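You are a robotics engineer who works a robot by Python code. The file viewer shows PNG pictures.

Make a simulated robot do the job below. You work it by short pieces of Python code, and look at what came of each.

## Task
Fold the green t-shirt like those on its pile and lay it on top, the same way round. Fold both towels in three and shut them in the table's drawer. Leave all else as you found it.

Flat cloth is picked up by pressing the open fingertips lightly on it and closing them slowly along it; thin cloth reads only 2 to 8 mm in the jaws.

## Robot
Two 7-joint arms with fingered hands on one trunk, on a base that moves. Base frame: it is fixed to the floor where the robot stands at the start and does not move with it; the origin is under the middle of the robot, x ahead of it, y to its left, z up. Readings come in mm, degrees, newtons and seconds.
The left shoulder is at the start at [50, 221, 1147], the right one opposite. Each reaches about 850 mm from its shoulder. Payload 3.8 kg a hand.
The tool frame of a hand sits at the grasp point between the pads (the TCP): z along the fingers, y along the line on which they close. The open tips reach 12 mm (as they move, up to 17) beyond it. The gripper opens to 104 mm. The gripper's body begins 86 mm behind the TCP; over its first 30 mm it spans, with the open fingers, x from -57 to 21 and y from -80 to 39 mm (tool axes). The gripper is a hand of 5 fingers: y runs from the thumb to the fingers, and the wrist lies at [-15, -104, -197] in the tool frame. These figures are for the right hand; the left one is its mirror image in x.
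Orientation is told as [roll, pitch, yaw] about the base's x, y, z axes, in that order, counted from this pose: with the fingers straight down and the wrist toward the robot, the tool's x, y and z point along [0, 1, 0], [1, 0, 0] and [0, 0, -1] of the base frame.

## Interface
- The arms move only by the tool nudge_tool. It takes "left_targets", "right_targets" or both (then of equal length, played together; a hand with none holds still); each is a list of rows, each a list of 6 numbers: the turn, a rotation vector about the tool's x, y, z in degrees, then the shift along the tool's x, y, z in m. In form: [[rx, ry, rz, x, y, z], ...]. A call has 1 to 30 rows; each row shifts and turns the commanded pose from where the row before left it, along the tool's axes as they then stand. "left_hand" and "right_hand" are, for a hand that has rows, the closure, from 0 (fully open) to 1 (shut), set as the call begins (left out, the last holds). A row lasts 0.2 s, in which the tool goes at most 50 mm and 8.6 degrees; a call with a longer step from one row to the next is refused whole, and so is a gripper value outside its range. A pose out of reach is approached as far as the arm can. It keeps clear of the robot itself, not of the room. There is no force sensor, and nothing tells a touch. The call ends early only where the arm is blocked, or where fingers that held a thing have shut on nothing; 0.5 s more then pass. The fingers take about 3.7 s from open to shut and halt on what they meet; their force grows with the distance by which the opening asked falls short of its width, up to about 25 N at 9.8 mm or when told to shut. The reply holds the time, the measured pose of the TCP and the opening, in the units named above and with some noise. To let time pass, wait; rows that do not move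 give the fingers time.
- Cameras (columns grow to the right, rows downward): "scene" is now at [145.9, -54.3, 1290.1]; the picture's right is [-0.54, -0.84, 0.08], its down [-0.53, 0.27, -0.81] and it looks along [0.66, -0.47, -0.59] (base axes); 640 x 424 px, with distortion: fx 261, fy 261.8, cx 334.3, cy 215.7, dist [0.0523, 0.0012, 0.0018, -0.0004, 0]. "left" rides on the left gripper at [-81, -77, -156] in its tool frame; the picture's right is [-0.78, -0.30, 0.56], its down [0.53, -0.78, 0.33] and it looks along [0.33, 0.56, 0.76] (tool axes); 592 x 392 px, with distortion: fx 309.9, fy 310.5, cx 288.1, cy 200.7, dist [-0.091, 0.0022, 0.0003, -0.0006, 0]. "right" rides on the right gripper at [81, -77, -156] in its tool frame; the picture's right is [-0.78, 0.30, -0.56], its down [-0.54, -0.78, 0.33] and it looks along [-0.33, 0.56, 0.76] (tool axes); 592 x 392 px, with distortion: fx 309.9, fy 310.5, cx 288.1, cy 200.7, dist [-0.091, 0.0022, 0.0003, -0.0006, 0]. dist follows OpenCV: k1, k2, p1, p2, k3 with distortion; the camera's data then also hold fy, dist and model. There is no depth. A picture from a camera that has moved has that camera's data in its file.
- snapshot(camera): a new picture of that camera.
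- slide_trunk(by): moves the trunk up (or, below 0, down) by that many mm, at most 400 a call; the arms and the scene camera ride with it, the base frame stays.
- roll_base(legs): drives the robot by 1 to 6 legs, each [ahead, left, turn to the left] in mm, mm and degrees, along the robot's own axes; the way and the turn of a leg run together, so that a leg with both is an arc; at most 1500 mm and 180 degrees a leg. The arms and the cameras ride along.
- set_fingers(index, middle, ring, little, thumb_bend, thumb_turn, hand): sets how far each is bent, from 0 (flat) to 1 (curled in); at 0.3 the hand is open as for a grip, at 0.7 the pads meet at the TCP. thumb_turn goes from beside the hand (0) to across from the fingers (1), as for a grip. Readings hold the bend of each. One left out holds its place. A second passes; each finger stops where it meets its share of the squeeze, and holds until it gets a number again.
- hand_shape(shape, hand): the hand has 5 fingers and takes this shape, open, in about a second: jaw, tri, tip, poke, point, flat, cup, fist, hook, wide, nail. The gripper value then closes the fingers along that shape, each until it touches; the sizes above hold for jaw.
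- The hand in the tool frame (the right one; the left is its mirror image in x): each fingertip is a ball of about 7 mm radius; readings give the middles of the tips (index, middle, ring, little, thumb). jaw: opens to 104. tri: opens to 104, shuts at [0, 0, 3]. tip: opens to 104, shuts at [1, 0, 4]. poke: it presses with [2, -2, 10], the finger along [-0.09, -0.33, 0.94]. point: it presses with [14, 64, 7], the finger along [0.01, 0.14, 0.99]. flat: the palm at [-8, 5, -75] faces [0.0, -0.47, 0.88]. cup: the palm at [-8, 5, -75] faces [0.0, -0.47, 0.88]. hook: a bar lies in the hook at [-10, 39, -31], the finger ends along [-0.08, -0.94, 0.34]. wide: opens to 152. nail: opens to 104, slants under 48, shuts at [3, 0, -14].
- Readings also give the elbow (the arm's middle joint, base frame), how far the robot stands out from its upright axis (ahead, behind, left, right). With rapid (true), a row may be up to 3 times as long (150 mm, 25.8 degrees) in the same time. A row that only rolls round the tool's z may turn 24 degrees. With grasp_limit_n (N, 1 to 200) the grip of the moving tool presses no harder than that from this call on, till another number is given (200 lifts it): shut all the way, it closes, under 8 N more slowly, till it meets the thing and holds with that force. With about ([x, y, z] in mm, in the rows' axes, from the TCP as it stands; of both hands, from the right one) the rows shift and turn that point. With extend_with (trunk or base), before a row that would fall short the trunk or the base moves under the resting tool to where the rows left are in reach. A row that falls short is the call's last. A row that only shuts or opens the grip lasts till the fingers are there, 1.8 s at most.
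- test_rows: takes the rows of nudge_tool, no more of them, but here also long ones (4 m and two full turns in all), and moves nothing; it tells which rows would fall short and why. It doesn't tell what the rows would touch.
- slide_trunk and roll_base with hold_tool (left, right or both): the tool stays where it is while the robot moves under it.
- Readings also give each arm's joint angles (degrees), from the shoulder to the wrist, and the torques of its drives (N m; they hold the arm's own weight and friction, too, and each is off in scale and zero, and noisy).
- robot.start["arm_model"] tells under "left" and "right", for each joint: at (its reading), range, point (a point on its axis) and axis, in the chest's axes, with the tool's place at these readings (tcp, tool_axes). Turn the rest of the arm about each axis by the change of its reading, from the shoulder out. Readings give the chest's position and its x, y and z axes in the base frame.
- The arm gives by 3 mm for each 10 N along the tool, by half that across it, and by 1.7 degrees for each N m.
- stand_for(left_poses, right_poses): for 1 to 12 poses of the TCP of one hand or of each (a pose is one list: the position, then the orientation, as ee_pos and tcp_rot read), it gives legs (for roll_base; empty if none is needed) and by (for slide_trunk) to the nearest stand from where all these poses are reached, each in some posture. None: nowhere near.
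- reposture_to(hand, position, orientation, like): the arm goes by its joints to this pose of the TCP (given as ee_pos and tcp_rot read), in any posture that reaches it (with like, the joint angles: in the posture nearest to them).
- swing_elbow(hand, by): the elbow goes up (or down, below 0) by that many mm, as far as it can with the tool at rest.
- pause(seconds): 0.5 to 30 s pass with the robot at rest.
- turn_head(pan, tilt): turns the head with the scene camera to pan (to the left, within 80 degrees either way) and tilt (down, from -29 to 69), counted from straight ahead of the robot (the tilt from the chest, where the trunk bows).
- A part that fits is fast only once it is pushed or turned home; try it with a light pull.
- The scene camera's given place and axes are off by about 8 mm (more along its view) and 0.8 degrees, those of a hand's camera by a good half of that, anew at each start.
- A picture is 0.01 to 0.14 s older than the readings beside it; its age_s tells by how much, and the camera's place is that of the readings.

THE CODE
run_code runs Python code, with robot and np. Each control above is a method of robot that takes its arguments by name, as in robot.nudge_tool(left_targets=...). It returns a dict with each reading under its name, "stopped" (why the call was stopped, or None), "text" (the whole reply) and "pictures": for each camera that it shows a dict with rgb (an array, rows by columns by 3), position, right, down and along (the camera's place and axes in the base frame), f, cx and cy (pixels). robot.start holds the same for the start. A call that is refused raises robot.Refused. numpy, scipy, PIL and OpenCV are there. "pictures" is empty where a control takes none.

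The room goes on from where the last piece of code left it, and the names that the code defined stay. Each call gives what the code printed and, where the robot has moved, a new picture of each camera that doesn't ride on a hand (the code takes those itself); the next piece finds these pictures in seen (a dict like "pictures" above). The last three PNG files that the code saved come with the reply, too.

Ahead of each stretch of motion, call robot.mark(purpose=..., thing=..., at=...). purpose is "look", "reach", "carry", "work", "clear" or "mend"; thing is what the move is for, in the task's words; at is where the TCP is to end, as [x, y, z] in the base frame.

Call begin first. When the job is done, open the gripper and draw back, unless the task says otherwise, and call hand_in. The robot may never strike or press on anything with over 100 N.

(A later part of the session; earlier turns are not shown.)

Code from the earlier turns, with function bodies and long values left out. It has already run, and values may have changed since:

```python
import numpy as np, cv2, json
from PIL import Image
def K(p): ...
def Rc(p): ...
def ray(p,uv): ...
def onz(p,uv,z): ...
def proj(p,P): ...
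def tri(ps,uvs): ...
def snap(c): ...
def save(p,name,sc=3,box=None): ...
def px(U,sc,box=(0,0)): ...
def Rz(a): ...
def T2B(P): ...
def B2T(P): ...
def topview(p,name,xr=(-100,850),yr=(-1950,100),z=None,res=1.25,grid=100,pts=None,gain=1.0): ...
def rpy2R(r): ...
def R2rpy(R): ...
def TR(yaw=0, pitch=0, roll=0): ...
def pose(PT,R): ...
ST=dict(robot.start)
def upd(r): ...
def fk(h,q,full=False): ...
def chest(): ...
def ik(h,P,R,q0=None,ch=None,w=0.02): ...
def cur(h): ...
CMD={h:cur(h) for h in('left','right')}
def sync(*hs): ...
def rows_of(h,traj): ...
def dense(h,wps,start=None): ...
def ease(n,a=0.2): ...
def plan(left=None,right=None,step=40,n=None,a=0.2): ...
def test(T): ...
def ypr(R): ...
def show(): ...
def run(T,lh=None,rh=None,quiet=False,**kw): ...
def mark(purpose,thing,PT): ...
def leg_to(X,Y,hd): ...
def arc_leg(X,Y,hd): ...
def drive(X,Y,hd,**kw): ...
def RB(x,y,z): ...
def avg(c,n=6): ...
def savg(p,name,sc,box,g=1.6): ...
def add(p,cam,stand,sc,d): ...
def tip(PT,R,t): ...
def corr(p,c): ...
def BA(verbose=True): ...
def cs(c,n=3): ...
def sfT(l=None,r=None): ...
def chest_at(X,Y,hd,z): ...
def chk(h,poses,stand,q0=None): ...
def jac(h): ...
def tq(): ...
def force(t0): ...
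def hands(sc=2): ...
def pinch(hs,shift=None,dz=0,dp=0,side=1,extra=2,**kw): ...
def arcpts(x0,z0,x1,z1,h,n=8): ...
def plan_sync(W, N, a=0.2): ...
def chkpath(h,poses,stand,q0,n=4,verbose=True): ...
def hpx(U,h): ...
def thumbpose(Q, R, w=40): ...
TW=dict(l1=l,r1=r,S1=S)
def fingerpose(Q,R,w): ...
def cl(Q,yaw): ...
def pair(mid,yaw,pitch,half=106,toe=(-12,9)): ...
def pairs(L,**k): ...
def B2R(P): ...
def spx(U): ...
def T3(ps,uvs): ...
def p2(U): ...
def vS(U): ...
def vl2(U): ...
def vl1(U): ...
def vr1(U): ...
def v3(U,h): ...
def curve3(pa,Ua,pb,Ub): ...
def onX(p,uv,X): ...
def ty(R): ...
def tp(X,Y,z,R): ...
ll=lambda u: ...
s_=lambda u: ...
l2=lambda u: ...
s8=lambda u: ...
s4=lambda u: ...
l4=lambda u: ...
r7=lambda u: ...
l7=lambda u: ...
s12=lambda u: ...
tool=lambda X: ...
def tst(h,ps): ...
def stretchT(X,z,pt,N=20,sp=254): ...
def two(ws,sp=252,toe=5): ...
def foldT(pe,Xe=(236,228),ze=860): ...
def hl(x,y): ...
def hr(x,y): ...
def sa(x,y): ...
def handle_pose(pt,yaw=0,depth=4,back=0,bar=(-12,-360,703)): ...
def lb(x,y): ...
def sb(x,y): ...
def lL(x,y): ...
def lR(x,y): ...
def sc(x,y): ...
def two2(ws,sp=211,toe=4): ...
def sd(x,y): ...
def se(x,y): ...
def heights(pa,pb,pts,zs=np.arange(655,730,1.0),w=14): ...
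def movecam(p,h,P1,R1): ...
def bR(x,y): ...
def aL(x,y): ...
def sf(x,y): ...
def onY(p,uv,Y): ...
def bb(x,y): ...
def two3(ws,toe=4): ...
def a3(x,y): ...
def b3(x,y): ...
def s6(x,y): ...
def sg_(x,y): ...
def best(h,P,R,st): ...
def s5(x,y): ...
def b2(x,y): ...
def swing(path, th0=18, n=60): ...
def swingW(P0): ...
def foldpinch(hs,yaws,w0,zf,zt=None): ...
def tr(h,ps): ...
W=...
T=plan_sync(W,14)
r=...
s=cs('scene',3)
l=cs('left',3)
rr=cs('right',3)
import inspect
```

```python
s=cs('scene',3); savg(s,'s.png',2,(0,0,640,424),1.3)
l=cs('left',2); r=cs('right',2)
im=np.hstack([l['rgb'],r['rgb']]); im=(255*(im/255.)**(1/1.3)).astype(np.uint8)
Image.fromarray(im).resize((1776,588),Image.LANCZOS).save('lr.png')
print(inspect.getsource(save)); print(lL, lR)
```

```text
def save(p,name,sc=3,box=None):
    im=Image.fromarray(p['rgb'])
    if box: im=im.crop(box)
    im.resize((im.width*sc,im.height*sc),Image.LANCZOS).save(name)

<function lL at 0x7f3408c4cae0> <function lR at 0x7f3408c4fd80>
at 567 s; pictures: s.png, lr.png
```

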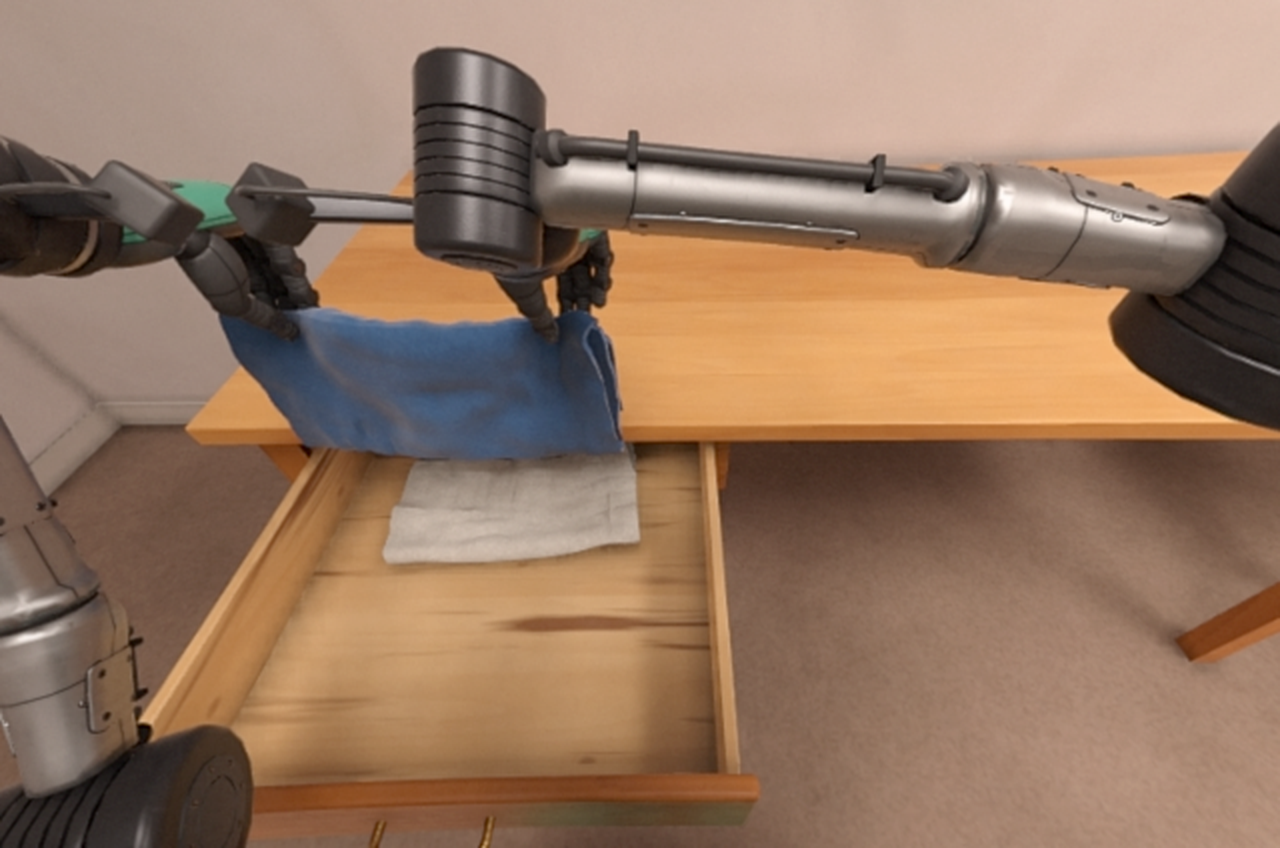

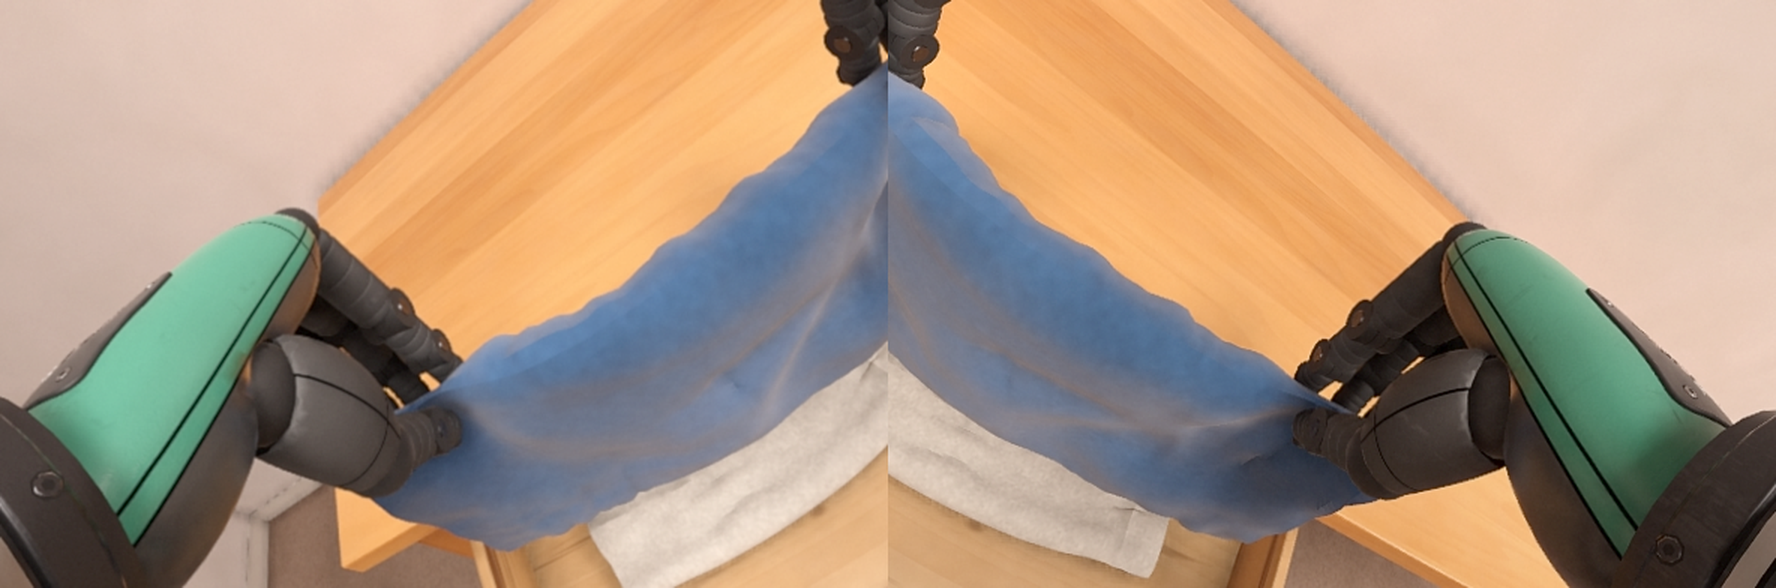

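```python
for X in (-100,-80,-60,-40):
    print('X',X)
    print(' s',[onX(s,[np.array(u)/2],X).round(0)[1:].tolist() for u in [(305,447),(400,455),(470,459),(560,455),(622,452)]])
    print(' l',[onX(l,[np.array(u)/1.5],X).round(0)[1:].tolist() for u in [(500,548),(600,515),(700,470),(800,415),(885,345)]])
    print(' r',[onX(r,[(np.array(u)-[888,0])/1.5],X).round(0)[1:].tolist() for u in [(890,360),(950,400),(1050,450),(1150,505),(1240,543)]])
print(B2T(np.array(s['position'])),B2T(np.array(l['position'])),B2T(np.array(r['position'])))
```

```text
X -100
 s [[-219.0, 878.0], [-302.0, 865.0], [-367.0, 858.0], [-457.0, 863.0], [-519.0, 867.0]]
 l [[-222.0, 910.0], [-270.0, 883.0], [-324.0, 866.0], [-382.0, 857.0], [-431.0, 873.0]]
 r [[-310.0, 892.0], [-341.0, 890.0], [-391.0, 902.0], [-445.0, 903.0], [-492.0, 915.0]]
X -80
 s [[-199.0, 856.0], [-286.0, 842.0], [-356.0, 834.0], [-451.0, 840.0], [-516.0, 844.0]]
 l [[-197.0, 859.0], [-255.0, 825.0], [-322.0, 805.0], [-393.0, 794.0], [-454.0, 812.0]]
 r [[-290.0, 831.0], [-329.0, 830.0], [-392.0, 844.0], [-459.0, 845.0], [-517.0, 860.0]]
X -60
 s [[-178.0, 833.0], [-271.0, 819.0], [-344.0, 811.0], [-444.0, 816.0], [-513.0, 821.0]]
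 l [[-171.0, 807.0], [-241.0, 767.0], [-321.0, 743.0], [-404.0, 730.0], [-476.0, 752.0]]
 r [[-270.0, 771.0], [-317.0, 769.0], [-392.0, 786.0], [-472.0, 788.0], [-542.0, 806.0]]
X -40
 s [[-157.0, 811.0], [-255.0, 796.0], [-332.0, 787.0], [-438.0, 793.0], [-510.0, 798.0]]
 l [[-146.0, 755.0], [-227.0, 709.0], [-319.0, 681.0], [-415.0, 666.0], [-499.0, 691.0]]
 r [[-251.0, 711.0], [-305.0, 708.0], [-392.0, 728.0], [-485.0, 730.0], [-567.0, 751.0]]
[-438.2 -567.4 1256.3] [-187.  -332.8 1135.9] [-181.8 -390.3 1138.8]
at 567 s; pictures: none, as the robot has not moved
```

```python
ws=[(-68,-364,900,14),(-70,-364,840,14),(-98,-364,826,14),(-135,-364,812,12),(-178,-364,792,8),(-222,-364,757,2),(-260,-364,709,-4),(-262,-364,701,-5)]
W=two2(ws,sp=204,toe=4.5)
T=plan_sync(W,26)
_=test(T)
```

```text
every row is in reach
left fingertips at the last pose, as now bent (base frame): [[430.0, -160.0, 696.0], [438.0, -142.0, 695.0], [444.0, -128.0, 699.0], [449.0, -115.0, 713.0], [417.0, -142.0, 700.0]]
right fingertips at the last pose, as now bent (base frame): [[368.0, -340.0, 697.0], [362.0, -360.0, 697.0], [356.0, -373.0, 701.0], [355.0, -388.0, 714.0], [348.0, -342.0, 700.0]]
at 567 s; pictures: scene
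```

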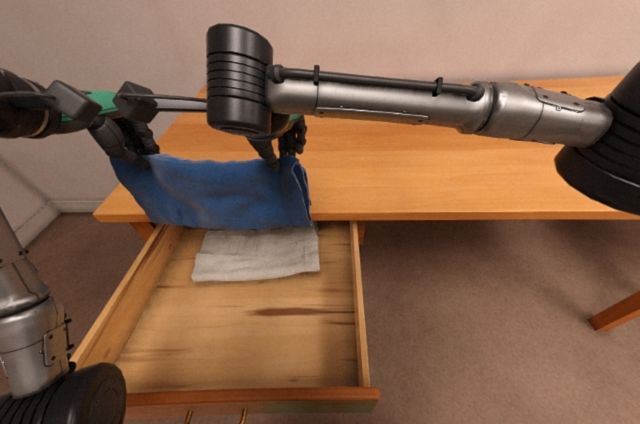

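```python
for h in ('left','right'):
    chkpath(h,[CMD[h]]+W[h],(-594.8,-571.6,0.3,1147),ST[h+'_joint angles'])
print([ (j['range']) for j in robot.start['arm_model']['left']['joints']] if 'joints' in robot.start['arm_model']['left'] else robot.start['arm_model']['left'].keys())
```

```text
left [ -66.7 -261.9 1003.6] [-5. 14. -0.] q [  35.   10.   17.  123. -160.  101.  169.] e 0.0 0.0 elb [-391. -291.  897.]
left [ -68. -262.  900.] [-5. 14.  0.] q [  19.    5.   18.  122. -161.   85.  164.] e 0.0 0.0 elb [-461. -314.  862.]
left [ -70. -262.  840.] [-5. 14.  0.] q [  13.    3.   18.  118. -160.   75.  161.] e 0.0 0.0 elb [-495. -326.  853.]
left [ -98. -262.  826.] [-5. 14.  0.] q [   6.    2.   20.  122. -159.   73.  159.] e 0.0 0.0 elb [-526. -332.  849.]
left [-135. -262.  812.] [-5. 12.  0.] q [  -0.    0.   21.  127. -157.   74.  158.] e 0.0 0.0 elb [-559. -338.  849.]
left [-178. -262.  792.] [-4.  8.  0.] q [  -7.   -1.   23.  131. -157.   75.  158.] e 0.0 0.0 elb [-595. -344.  852.]
left [-222. -262.  757.] [-5.  2.  0.] q [ -14.   -2.   23.  132. -157.   75.  156.] e 0.0 0.0 elb [-628. -350.  860.]
left [-260. -262.  709.] [-5. -4. -0.] q [ -19.   -3.   23.  130. -159.   73.  155.] e 0.0 0.0 elb [-654. -357.  869.]
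left [-262. -262.  701.] [-4. -5.  0.] q [ -19.   -3.   22.  128. -159.   73.  155.] e 0.0 0.0 elb [-653. -357.  869.]
right [ -65.1 -465.1 1004.7] [ 4. 14. -0.] q [ 98.  11. -84.  99.  39. -89.  82.] e 0.0 0.0 elb [-249. -816. 1140.]
right [ -68. -466.  900.] [ 4. 14.  0.] q [ 89.  11. -94.  99.  29. -83.  89.] e 0.0 0.0 elb [-253. -819. 1093.]
right [ -70. -466.  840.] [ 4. 14.  0.] q [ 84.  10. -98.  96.  23. -79.  93.] e 0.0 0.0 elb [-258. -814. 1066.]
right [ -98. -466.  826.] [ 4. 14.  0.] q [  83.   10. -100.   99.   21.  -82.   96.] e 0.0 0.0 elb [-261. -815. 1057.]
right [-135. -466.  812.] [ 4. 12.  0.] q [  81.   10. -101.  104.   20.  -86.   99.] e 0.0 0.0 elb [-264. -815. 1048.]
right [-178. -466.  792.] [ 4.  8. -0.] q [  78.   10. -103.  107.   21.  -89.  101.] e 0.0 0.0 elb [-269. -813. 1034.]
right [-222. -466.  757.] [ 4.  2. -0.] q [  74.    9. -104.  108.   23.  -89.  103.] e 0.0 0.0 elb [-277. -808. 1014.]
right [-260. -466.  709.] [ 4. -4.  0.] q [  69.    8. -107.  105.   23.  -87.  104.] e 0.0 0.0 elb [-290. -803.  990.]
right [-262. -466.  701.] [ 4. -5.  0.] q [  68.    8. -107.  104.   24.  -86.  104.] e 0.0 0.0 elb [-292. -802.  987.]
dict_keys(['at', 'range', 'point', 'axis', 'slides', 'tcp', 'tool_axes'])
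at 567 s; pictures: none, as the robot has not moved
```

```python
mark('carry','blue towel into the drawer',(-72,-364,845))
W=two2([(-68,-364,920,14),(-72,-364,845,14)],sp=204,toe=4.5)
T=plan_sync(W,8,0.3)
r=run(T)
s=cs('scene',3); savg(s,'s.png',2,(0,0,640,424),1.3)
l=cs('left',2); r=cs('right',2)
im=np.hstack([l['rgb'],r['rgb']]); im=(255*(im/255.)**(1/1.3)).astype(np.uint8)
Image.fromarray(im).resize((1776,588),Image.LANCZOS).save('lr.png')
```

```text
left T [ -72.6 -262.8  845.5] ypr [-4.6 14.1  0. ] err [-0.6 -0.8  0.5] w 0.0 q [  10.   11.   14.  120. -157.   73.  169.] elb [-508. -282.  857.]
right T [ -72.2 -466.5  846.5] ypr [ 4.5 13.8 -0.1] err [-0.2 -0.5  1.5] w 0.0 q [ 85.  11. -98.  97.  24. -80.  92.] elb [-259. -815. 1069.]
t 569.2 base T [-594.8 -571.6] 0.3 chest [-581.3 -567.  1146.8] bow 8.5 [-220.0, 237.0] None
at 570 s; pictures: scene, s.png, lr.png
```

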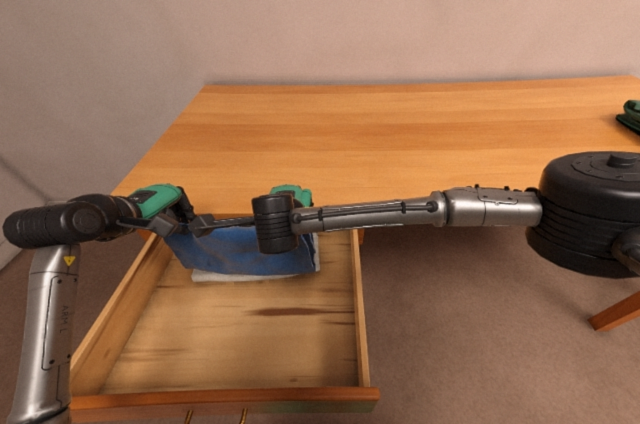

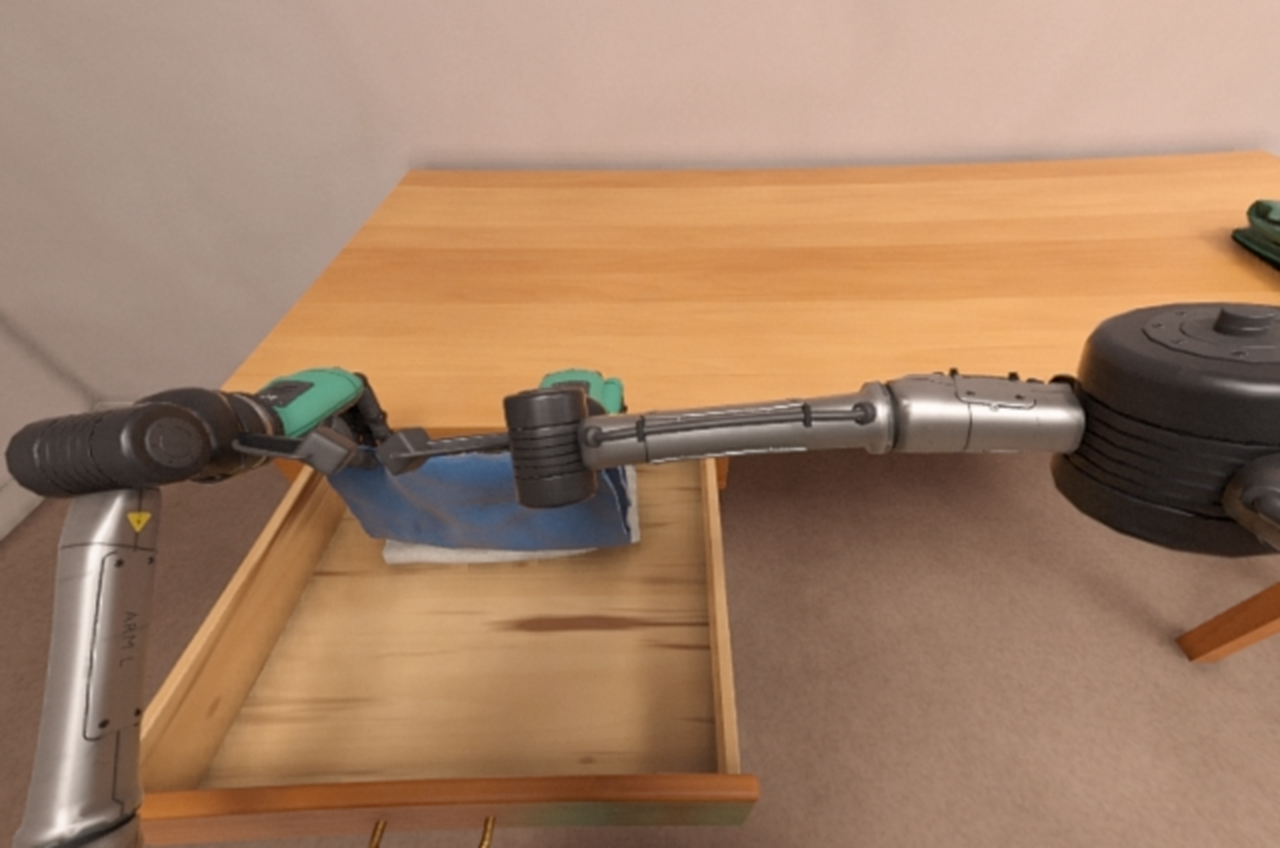

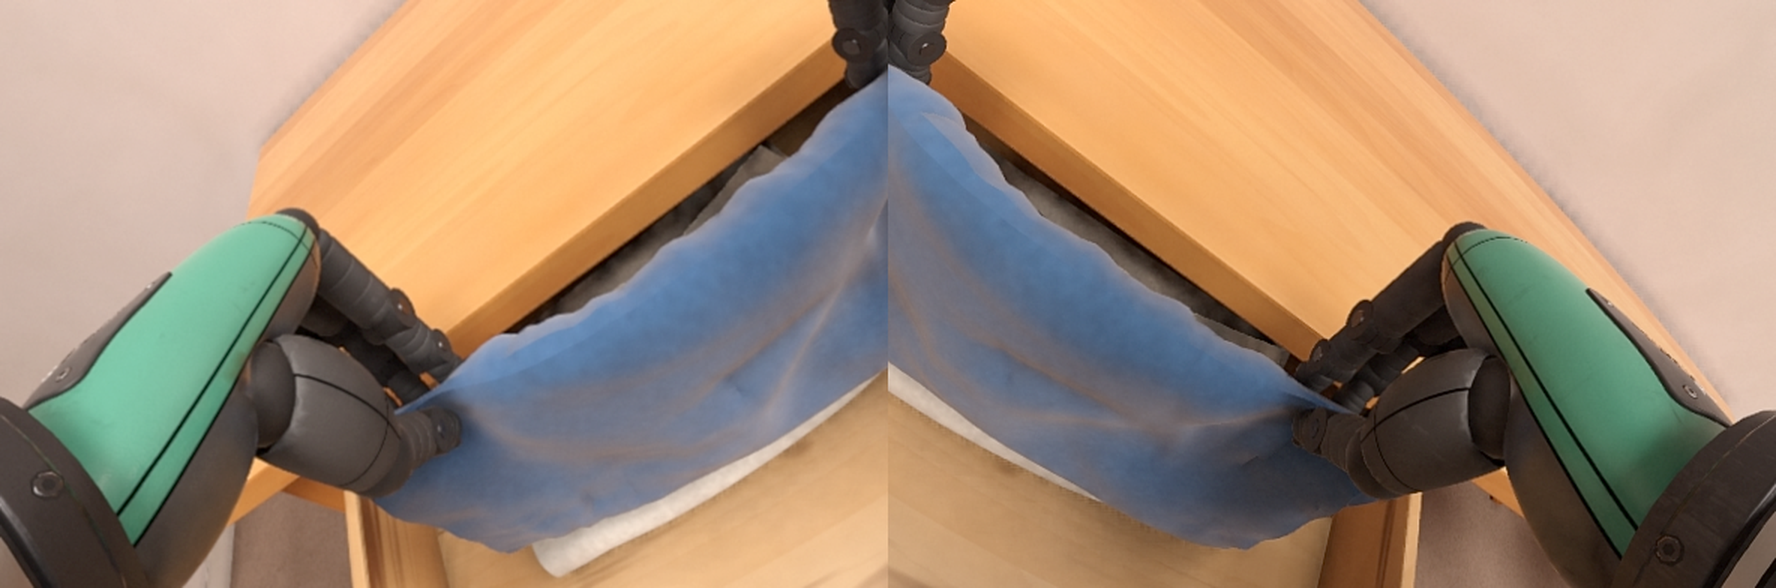

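```python
mark('carry','blue towel into the drawer',(-262,-364,701))
ws=[(-98,-364,829,14),(-135,-364,812,12),(-178,-364,790,8),(-222,-364,755,2),(-259,-364,710,-4),(-262,-364,701,-5)]
W=two2(ws,sp=204,toe=4.5)
T=plan_sync(W,18,0.2)
_=test(T)
r=run(T)
s=cs('scene',3); savg(s,'s.png',2,(0,0,640,424),1.3)
l=cs('left',2); r=cs('right',2)
im=np.hstack([l['rgb'],r['rgb']]); im=(255*(im/255.)**(1/1.3)).astype(np.uint8)
Image.fromarray(im).resize((1776,588),Image.LANCZOS).save('lr.png')
```

```text
every row is in reach
left fingertips at the last pose, as now bent (base frame): [[430.0, -160.0, 696.0], [438.0, -142.0, 695.0], [444.0, -128.0, 699.0], [449.0, -115.0, 713.0], [417.0, -142.0, 700.0]]
right fingertips at the last pose, as now bent (base frame): [[368.0, -340.0, 696.0], [362.0, -361.0, 697.0], [356.0, -373.0, 701.0], [355.0, -389.0, 714.0], [348.0, -343.0, 700.0]]
left T [-262.5 -262.5  701.1] ypr [-4.5 -4.9 -0.2] err [-0.5 -0.5  0.1] w 0.0 q [ -23.    5.   18.  129. -157.   69.  164.] elb [-669. -311.  879.]
right T [-262.6 -466.8  702.5] ypr [ 4.5 -4.8  0.2] err [-0.6 -0.8  1.5] w 0.0 q [  68.    9. -107.  105.   23.  -86.  104.] elb [-292. -804.  987.]
t 573.6 base T [-594.8 -571.6] 0.3 chest [-581.3 -567.  1146.6] bow 8.5 [-220.0, 237.0] None
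at 574 s; pictures: scene, s.png, lr.png
```

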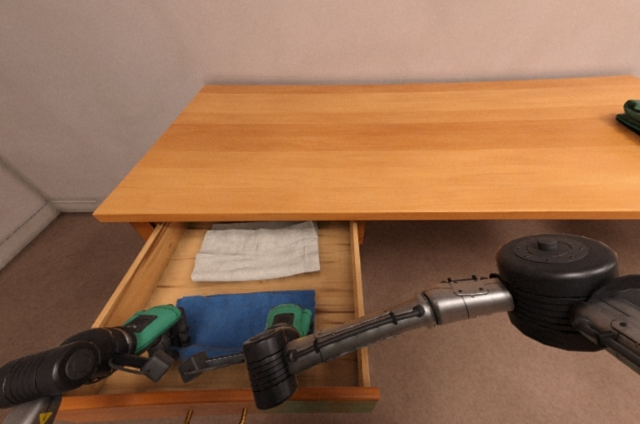

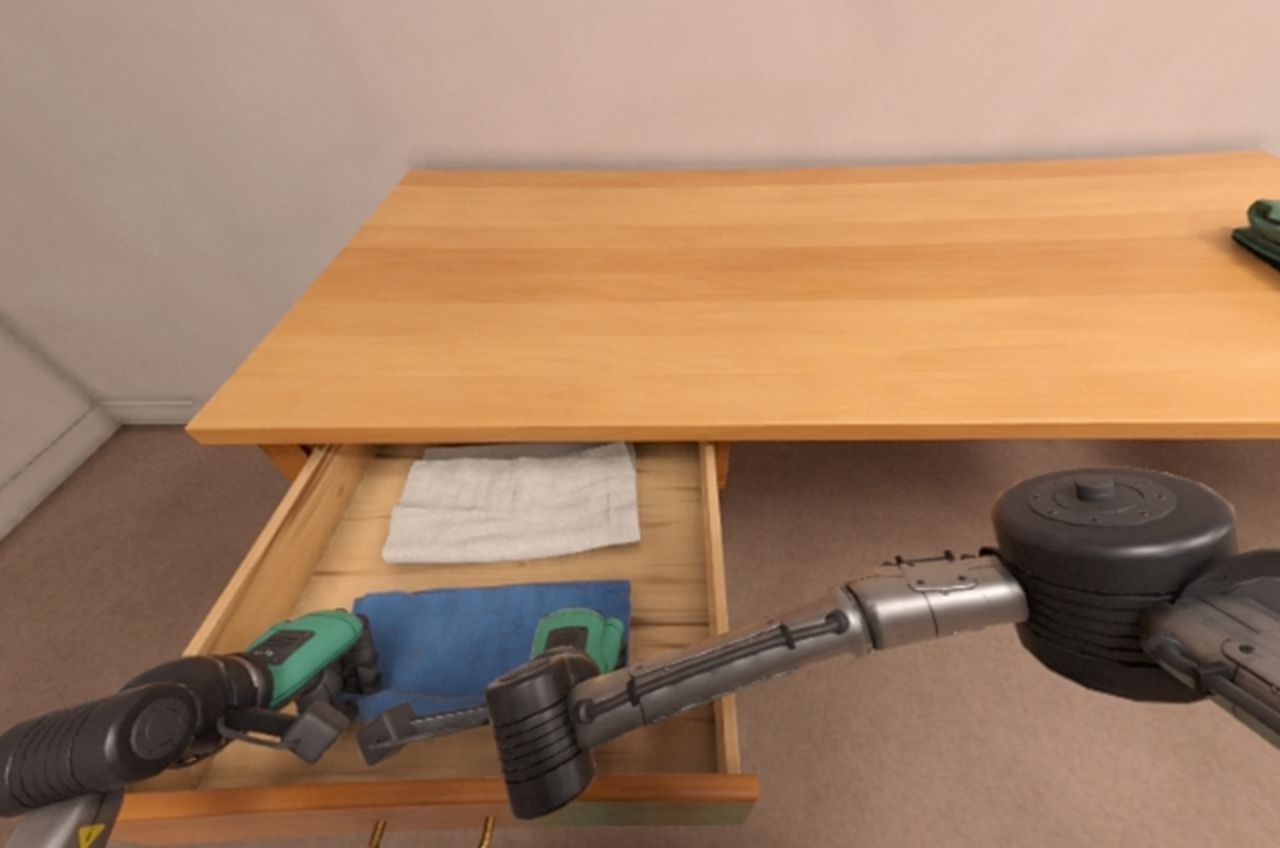

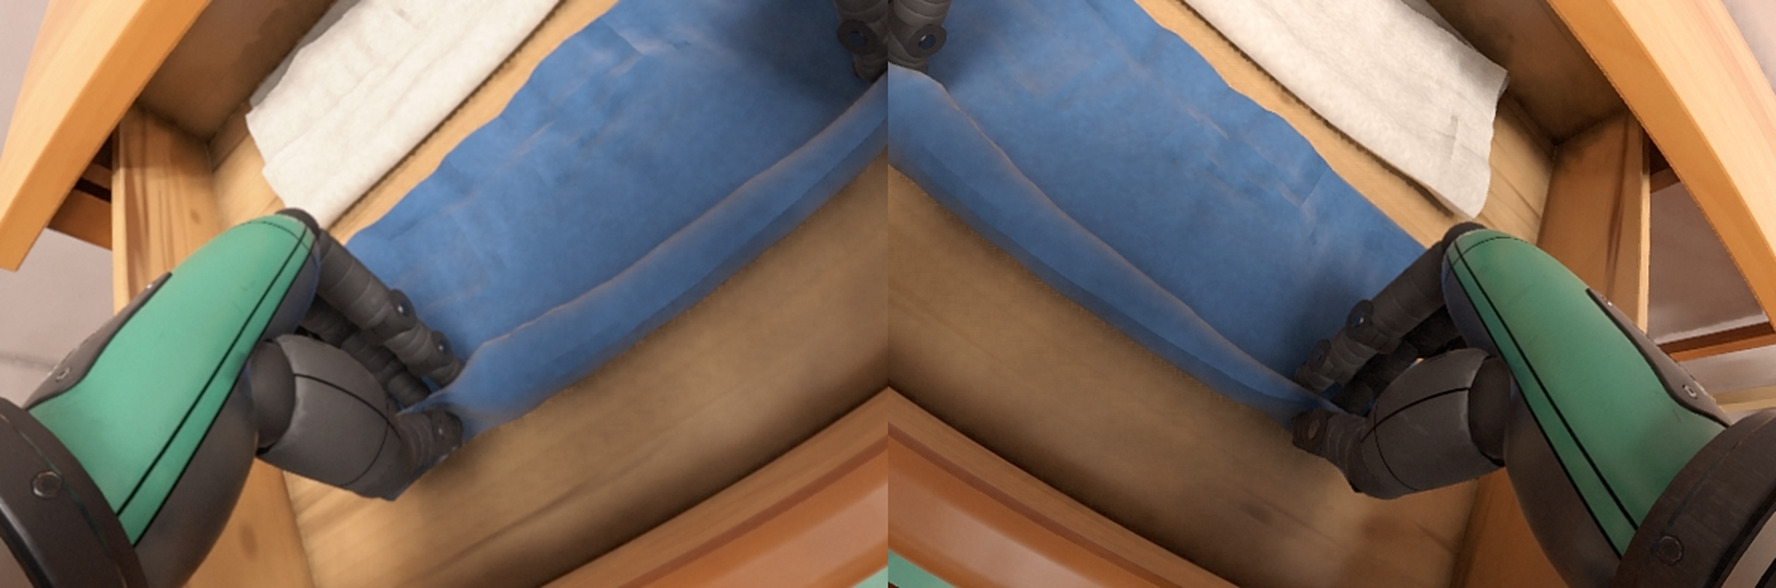

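```python
print(B2T(onz(s,[np.array(u)/2 for u in [(355,598),(450,590),(540,583),(629,580)]],675.)).round(0))
pts=[(X,Y) for Y in (-330,-365,-400) for X in (-150,-175,-200,-225)]
print(list(zip(pts,heights(l,r,pts))))
_=curve3(l,[np.array(u)/1.5 for u in [(600,300),(700,218),(780,160)]],r,[(np.array(u)-[888,0])/1.5 for u in [(950,100),(1000,160),(1080,230),(1180,300),(1250,360)]])
_=curve3(l,[np.array(u)/1.5 for u in [(600,365),(700,300),(800,222)]],r,[(np.array(u)-[888,0])/1.5 for u in [(890,165),(1000,255),(1100,325),(1200,383),(1280,425)]])
hands()
```

```text
[[-154. -200.  675.]
 [-146. -306.  675.]
 [-139. -410.  675.]
 [-137. -516.  675.]]
[((-150, -330), (np.float64(716.0), 0.31)), ((-175, -330), (np.float64(655.0), 0.26)), ((-200, -330), (np.float64(676.0), 0.5)), ((-225, -330), (np.float64(683.0), 0.43)), ((-150, -365), (np.float64(717.0), 0.83)), ((-175, -365), (np.float64(711.0), 0.38)), ((-200, -365), (np.float64(670.0), 0.36)), ((-225, -365), (np.float64(718.0), 0.39)), ((-150, -400), (np.float64(669.0), 0.56)), ((-175, -400), (np.float64(675.0), 0.26)), ((-200, -400), (np.float64(684.0), 0.28)), ((-225, -400), (np.float64(724.0), 0.39))]
[-399. -341. 1045.] 199 0.4
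[-1337.   317.  3512.] 199 0.2
[-302. -372.  785.] 90 1.6
[-389. -359. 1088.] 148 1.1
[-304. -353.  752.] 51 1.6
[-312. -366.  786.] 59 0.9
at 574 s; pictures: h.png
```

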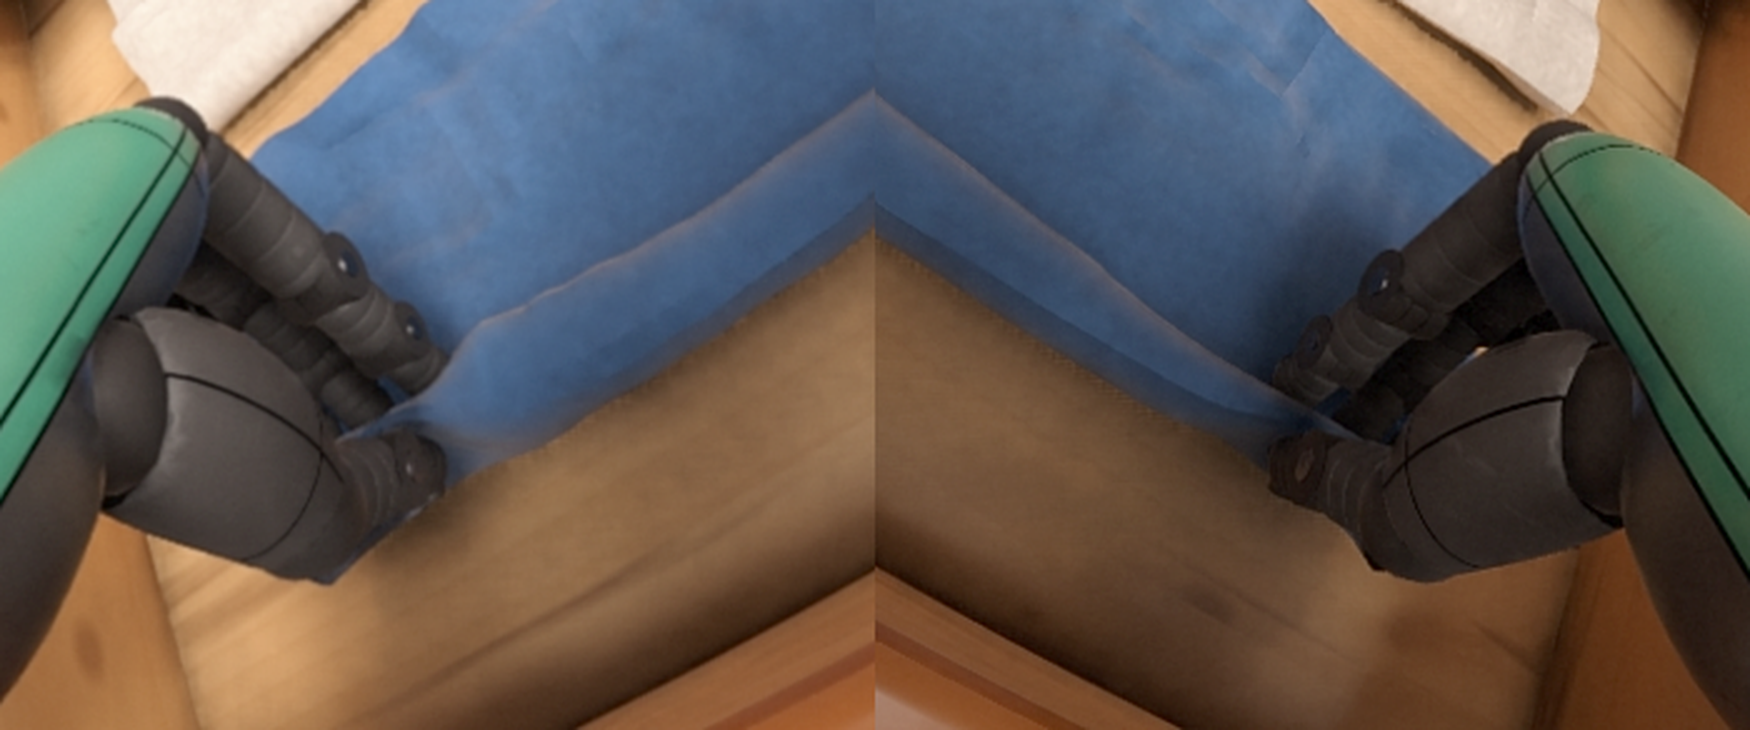

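```python
mark('clear','blue towel',(-271,-364,712))
W=two2([(-268,-364,703,-5),(-271,-364,712,-6)],sp=204,toe=4.5)
T=plan_sync(W,8,0.2)
r=run(T,lh=1-40/104,rh=1-40/104)
s=cs('scene',3); savg(s,'s.png',2,(0,0,640,424),1.3)
l=cs('left',2); r=cs('right',2)
im=np.hstack([l['rgb'],r['rgb']]); im=(255*(im/255.)**(1/1.3)).astype(np.uint8)
Image.fromarray(im).resize((1776,588),Image.LANCZOS).save('lr.png')
```

```text
left T [-271.3 -262.6  712.1] ypr [-4.4 -6.   0.2] err [-0.3 -0.6  0.1] w 40.3 q [ -24.    5.   19.  132. -158.   72.  164.] elb [-673. -311.  881.]
right T [-270.9 -466.8  712.9] ypr [ 4.5 -6.  -0.2] err [ 0.1 -0.8  0.9] w 40.7 q [  69.    9. -106.  107.   25.  -88.  104.] elb [-291. -803.  988.]
t 575.5 base T [-594.8 -571.6] 0.3 chest [-581.4 -567.  1146.6] bow 8.5 [-220.0, 237.0] None
at 576 s; pictures: scene, s.png, lr.png
```

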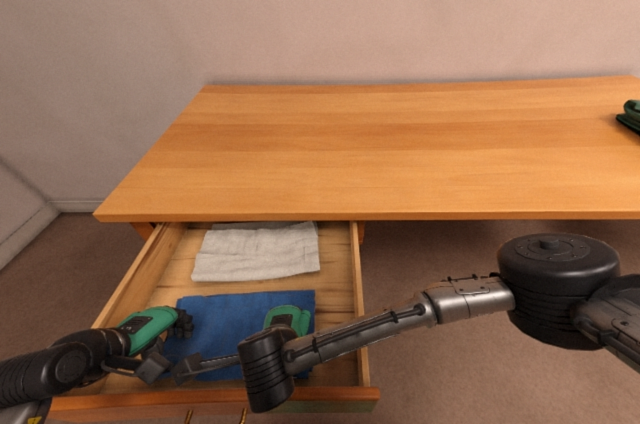

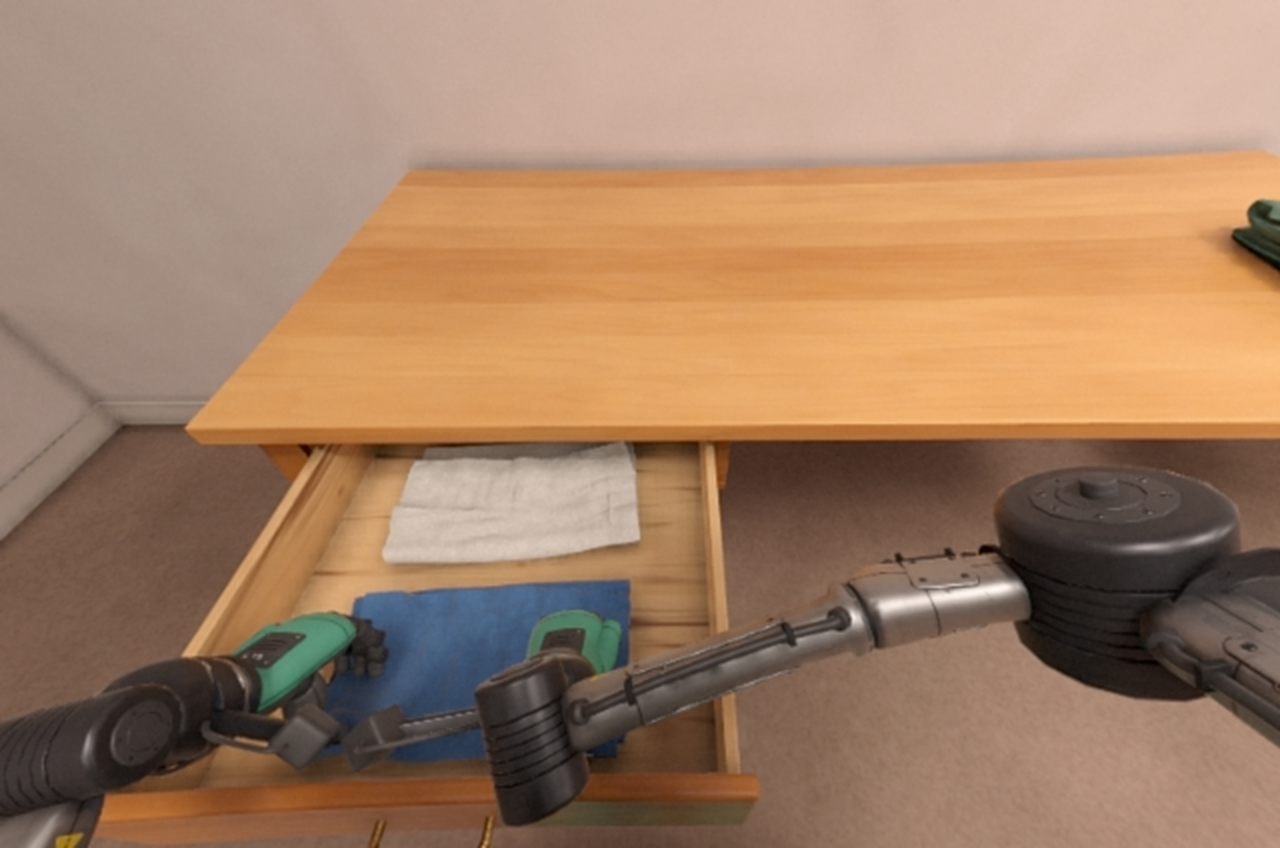

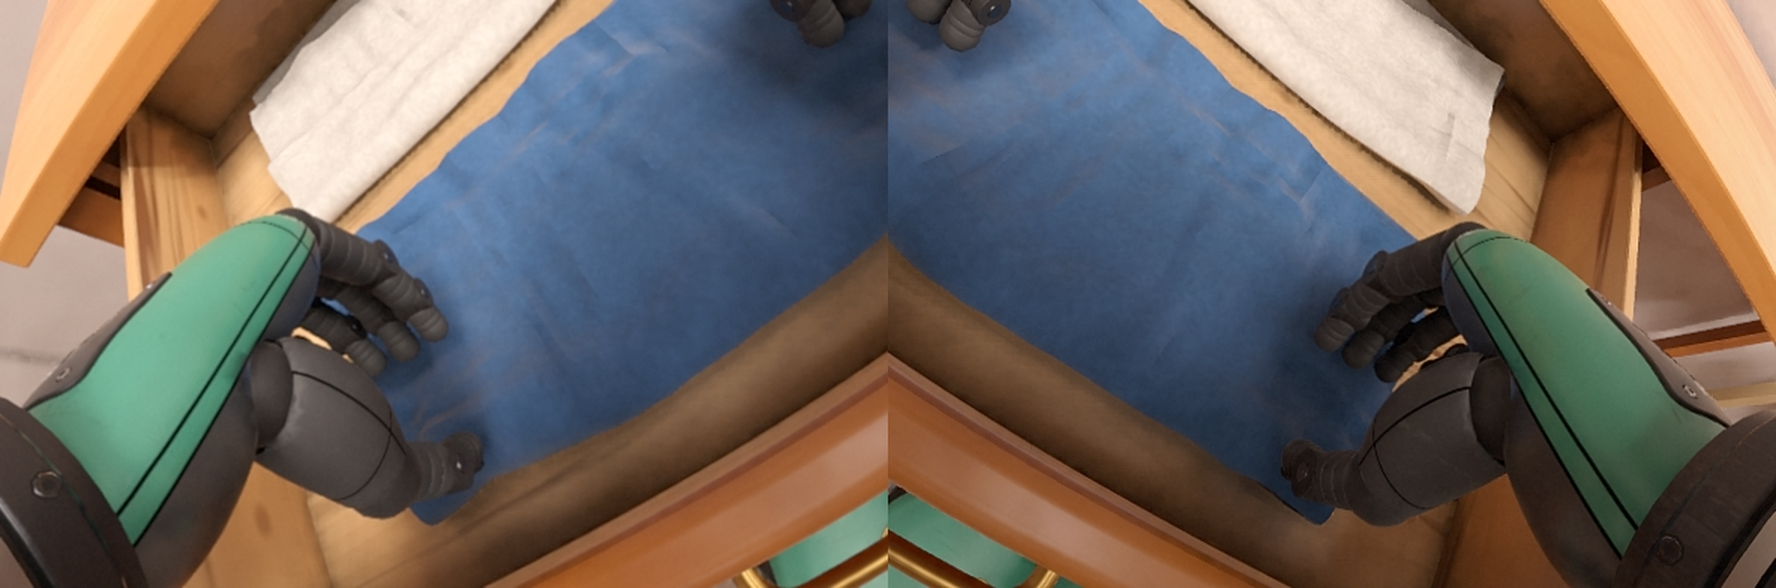

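```python
WL=[((-266,-262,760),TR(-4,-2)),((-285,-262,815),TR(-3,10)),((-350,-266,825),TR(-2,32)),((-400,-272,785),TR(0,55)),((-402,-275,735),TR(0,66)),((-385,-275,718),TR(0,68))]
WR=[((-266,-468,760),TR(4,-2)),((-262,-490,820),TR(4,5)),((-262,-580,860),TR(4,15)),((-268,-680,870),TR(3,25)),((-275,-750,865),TR(2,32)),((-280,-780,860),TR(0,35))]
T=plan_sync({'left':WL,'right':WR},20)
_=test(T)
q=chkpath('left',[CMD['left']]+WL+[((X,-275,718),TR(0,68)) for X in (-300,-200,-100,0)],(-594.8,-571.6,0.3,1147),ST['left_joint angles'],n=8)
q=chkpath('right',[CMD['right']]+WR,(-594.8,-571.6,0.3,1147),ST['right_joint angles'],n=8)
print(robot.start['arm_model']['left']['range'])
```

```text
left hand would fall short: row 5, 6, 7, 8, 9, 10, 11, 12, 13, 14 (row 5: joint 4 at its end (1 is at the shoulder); short by 20.0 mm and 3.0 degrees; another posture of the arm reaches the last pose; with extend_with the robot looks for a place from which the rows are in reach)
right hand would fall short: row 11, 12, 13, 14, 15, 16, 17, 18, 19, 20 (row 11: joint 4 at its end (1 is at the shoulder); short by 18.0 mm and 2.0 degrees; the last pose is in reach with the trunk moved by 100.0 mm; with extend_with the robot looks for a place from which the rows are in reach)
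left fingertips at the last pose, as now bent (base frame): [[320.0, -136.0, 742.0], [326.0, -120.0, 742.0], [328.0, -102.0, 745.0], [322.0, -84.0, 750.0], [302.0, -123.0, 691.0]]
right fingertips at the last pose, as now bent (base frame): [[269.0, -640.0, 873.0], [263.0, -656.0, 873.0], [256.0, -670.0, 876.0], [246.0, -684.0, 887.0], [223.0, -630.0, 842.0]]
left [-271. -262.  712.] [-4. -6.  0.] q [ -23.    6.   20.  131. -156.   72.  164.] e 0.0 0.0 elb [-672. -312.  880.]
left [-266. -262.  760.] [-4. -2.  0.] q [ -24.    6.   22.  138. -154.   75.  165.] e 0.0 0.0 elb [-674. -311.  881.]
left [-285. -262.  815.] [-3. 10.  0.] q [ -22.   -8.   37.  141. -137.   75.  146.] e 29.4 5.0 elb [-669. -375.  877.]
left [-350. -266.  825.] [-2. 32. -0.] q [-56. -20.  36. 141. -78.  42.  93.] e 18.7 4.3 elb [-786. -435. 1000.]
left [-400. -272.  785.] [-0. 55.  0.] q [-62. -20.  28. 123. -32.  55.  43.] e 0.0 0.0 elb [-797. -438. 1024.]
left [-402. -275.  735.] [-0. 66. -0.] q [-49. -18.  30. 102. -27.  71.  34.] e 0.0 0.0 elb [-766. -427.  966.]
left [-385. -275.  718.] [ 0. 68. -0.] q [-43. -16.  30.  96. -26.  72.  32.] e 0.0 0.0 elb [-750. -419.  945.]
left [-300. -275.  718.] [ 0. 68. -0.] q [-34. -14.  27.  97. -30.  62.  33.] e 0.0 0.0 elb [-718. -410.  913.]
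left [-200. -275.  718.] [ 0. 68. -0.] q [-21. -11.  25.  93. -33.  51.  33.] e 0.0 0.0 elb [-662. -394.  876.]
left [-100. -275.  718.] [ 0. 68. -0.] q [ -6.  -7.  23.  82. -35.  45.  32.] e 0.0 0.0 elb [-587. -376.  852.]
left [   0. -275.  718.] [ 0. 68. -0.] q [ 13.  -4.  23.  64. -35.  43.  28.] e 0.0 0.0 elb [-494. -358.  852.]
right [-271. -466.  712.] [ 4. -6. -0.] q [  68.    8. -106.  106.   25.  -88.  104.] e 0.0 0.0 elb [-292. -804.  987.]
right [-266. -468.  760.] [ 4. -2. -0.] q [  72.    9. -104.  112.   25.  -94.  105.] e 0.0 0.0 elb [-282. -806. 1004.]
right [-262. -490.  820.] [4. 5. 0.] q [  77.   12. -102.  123.   23. -102.  106.] e 0.0 0.0 elb [-272. -823. 1028.]
right [-262. -580.  860.] [ 4. 15. -0.] q [  83.   27. -108.  141.   14. -107.  108.] e 6.6 1.1 elb [-280. -897. 1059.]
right [-268. -680.  870.] [ 3. 25. -0.] q [ 110.    4. -144.  141.   22. -112.  153.] e 54.4 9.4 elb [-250. -794. 1175.]
right [-275. -750.  865.] [ 2. 32.  0.] q [  76.   60. -144.  141.  -55.  -99.  119.] e 53.8 10.7 elb [ -399. -1035.  1058.]
right [-280. -780.  860.] [-0. 35.  0.] q [  60.   76. -130.  141.  -68.  -87.  120.] e 45.3 9.6 elb [ -480. -1070.  1070.]
[[-66.0, 170.0], [-23.0, 147.0], [-147.0, 147.0], [2.0, 144.0], [-164.0, 164.0], [-115.0, 115.0], [-172.0, 172.0]]
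at 576 s; pictures: scene
```

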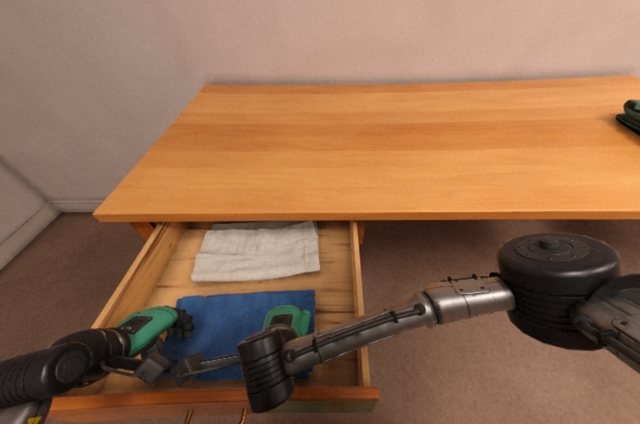

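```python
WL=[((-256,-262,750),TR(-4,4)),((-238,-262,795),TR(-3,24)),((-262,-264,826),TR(-2,46)),((-340,-268,826),TR(-1,59)),((-395,-272,797),TR(0,64)),((-406,-275,748),TR(0,67)),((-392,-275,718),TR(0,68))]
WR=[((-256,-467,750),TR(4,2)),((-238,-478,797),TR(4,12)),((-215,-520,838),TR(4,20)),((-195,-590,855),TR(3,26)),((-182,-660,858),TR(2,30)),((-177,-705,856),TR(1,32)),((-175,-725,855),TR(0,33))]
T=plan_sync({'left':WL,'right':WR},24)
_=test(T)
q=chkpath('left',[CMD['left']]+WL+[((X,-275,718),TR(0,68)) for X in (-300,-200,-100,0)],(-594.8,-571.6,0.3,1147),ST['left_joint angles'],n=8)
q=chkpath('right',[CMD['right']]+WR,(-594.8,-571.6,0.3,1147),ST['right_joint angles'],n=8)
T2={'left':T['left'][::2]+[T['left'][-1]]+[((X,-275,718),TR(0,68)) for X in np.linspace(-360,2,10)]}
_=test(T2)
```

```text
left hand would fall short: row 15, 16, 17, 18 (row 15: joint 1, 7 at its end (1 is at the shoulder); short by 8.0 mm and 1.0 degrees; another posture of the arm reaches the last pose; with extend_with the robot looks for a place from which the rows are in reach)
left fingertips at the last pose, as now bent (base frame): [[313.0, -134.0, 742.0], [319.0, -118.0, 742.0], [321.0, -100.0, 744.0], [315.0, -82.0, 750.0], [295.0, -121.0, 691.0]]
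right fingertips at the last pose, as now bent (base frame): [[386.0, -622.0, 867.0], [381.0, -638.0, 867.0], [374.0, -653.0, 870.0], [364.0, -666.0, 882.0], [339.0, -612.0, 837.0]]
left [-271. -262.  712.] [-4. -6.  0.] q [ -23.    6.   20.  131. -156.   72.  164.] e 0.0 0.0 elb [-672. -312.  880.]
left [-256. -262.  750.] [-4.  4. -0.] q [ -26.    4.   22.  136. -152.   65.  161.] e 0.0 0.0 elb [-687. -321.  887.]
left [-238. -262.  795.] [-3. 24. -0.] q [ -35.    0.   25.  140. -137.   42.  151.] e 0.0 0.0 elb [-725. -339.  911.]
left [-262. -264.  826.] [-2. 46. -0.] q [-47.  -8.  26. 137. -75.  25.  89.] e 0.0 0.0 elb [-768. -378.  955.]
left [-340. -268.  826.] [-1. 59. -0.] q [-55. -20.  29. 129. -38.  49.  51.] e 0.0 0.0 elb [-782. -438.  995.]
left [-395. -272.  797.] [-0. 64.  0.] q [-58. -20.  29. 118. -27.  63.  39.] e 0.0 0.0 elb [-788. -438. 1006.]
left [-406. -275.  748.] [-0. 67.  0.] q [-50. -18.  29. 104. -25.  71.  34.] e 0.0 0.0 elb [-771. -428.  974.]
left [-392. -275.  718.] [ 0. 68. -0.] q [-44. -16.  29.  96. -25.  73.  31.] e 0.0 0.0 elb [-754. -417.  948.]
left [-300. -275.  718.] [ 0. 68. -0.] q [-35. -14.  27.  97. -29.  61.  32.] e 0.0 0.0 elb [-720. -407.  914.]
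left [-200. -275.  718.] [ 0. 68. -0.] q [-21. -10.  24.  93. -32.  51.  32.] e 0.0 0.0 elb [-664. -391.  877.]
left [-100. -275.  718.] [ 0. 68. -0.] q [ -6.  -7.  22.  82. -34.  45.  31.] e 0.0 0.0 elb [-588. -374.  852.]
left [   0. -275.  718.] [ 0. 68. -0.] q [ 13.  -3.  22.  64. -34.  43.  27.] e 0.0 0.0 elb [-495. -357.  852.]
right [-271. -466.  712.] [ 4. -6. -0.] q [  68.    8. -106.  106.   25.  -88.  104.] e 0.0 0.0 elb [-292. -804.  987.]
right [-256. -467.  750.] [4. 2. 0.] q [  72.    8. -106.  111.   20.  -94.  106.] e 0.0 0.0 elb [-283. -803. 1001.]
right [-238. -478.  797.] [ 4. 12. -0.] q [  76.    9. -107.  117.   15. -100.  108.] e 0.0 0.0 elb [-274. -810. 1022.]
right [-215. -520.  838.] [ 4. 20.  0.] q [  82.   17. -109.  127.    9. -102.  109.] e 0.0 0.0 elb [-269. -851. 1049.]
right [-195. -590.  855.] [ 3. 26.  0.] q [  87.   31. -115.  136.    1. -100.  110.] e 0.0 0.0 elb [-285. -919. 1075.]
right [-182. -660.  858.] [ 2. 30.  0.] q [  91.   46. -123.  141.  -10.  -93.  111.] e 2.7 0.3 elb [-322. -983. 1095.]
right [-177. -705.  856.] [ 1. 32.  0.] q [  91.   55. -127.  141.  -18.  -87.  112.] e 10.4 0.9 elb [ -356. -1016.  1098.]
right [-175. -725.  855.] [-0. 33. -0.] q [  89.   60. -127.  141.  -22.  -85.  112.] e 11.4 1.0 elb [ -378. -1032.  1096.]
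left hand would fall short: row 8, 9, 10 (row 8: joint 1, 7 at its end (1 is at the shoulder); short by 10.0 mm and 2.0 degrees; another posture of the arm reaches the last pose; with extend_with the robot looks for a place from which the rows are in reach)
left fingertips at the last pose, as now bent (base frame): [[686.0, -261.0, 742.0], [692.0, -245.0, 742.0], [694.0, -228.0, 745.0], [688.0, -210.0, 750.0], [668.0, -249.0, 692.0]]
at 576 s; pictures: scene
```

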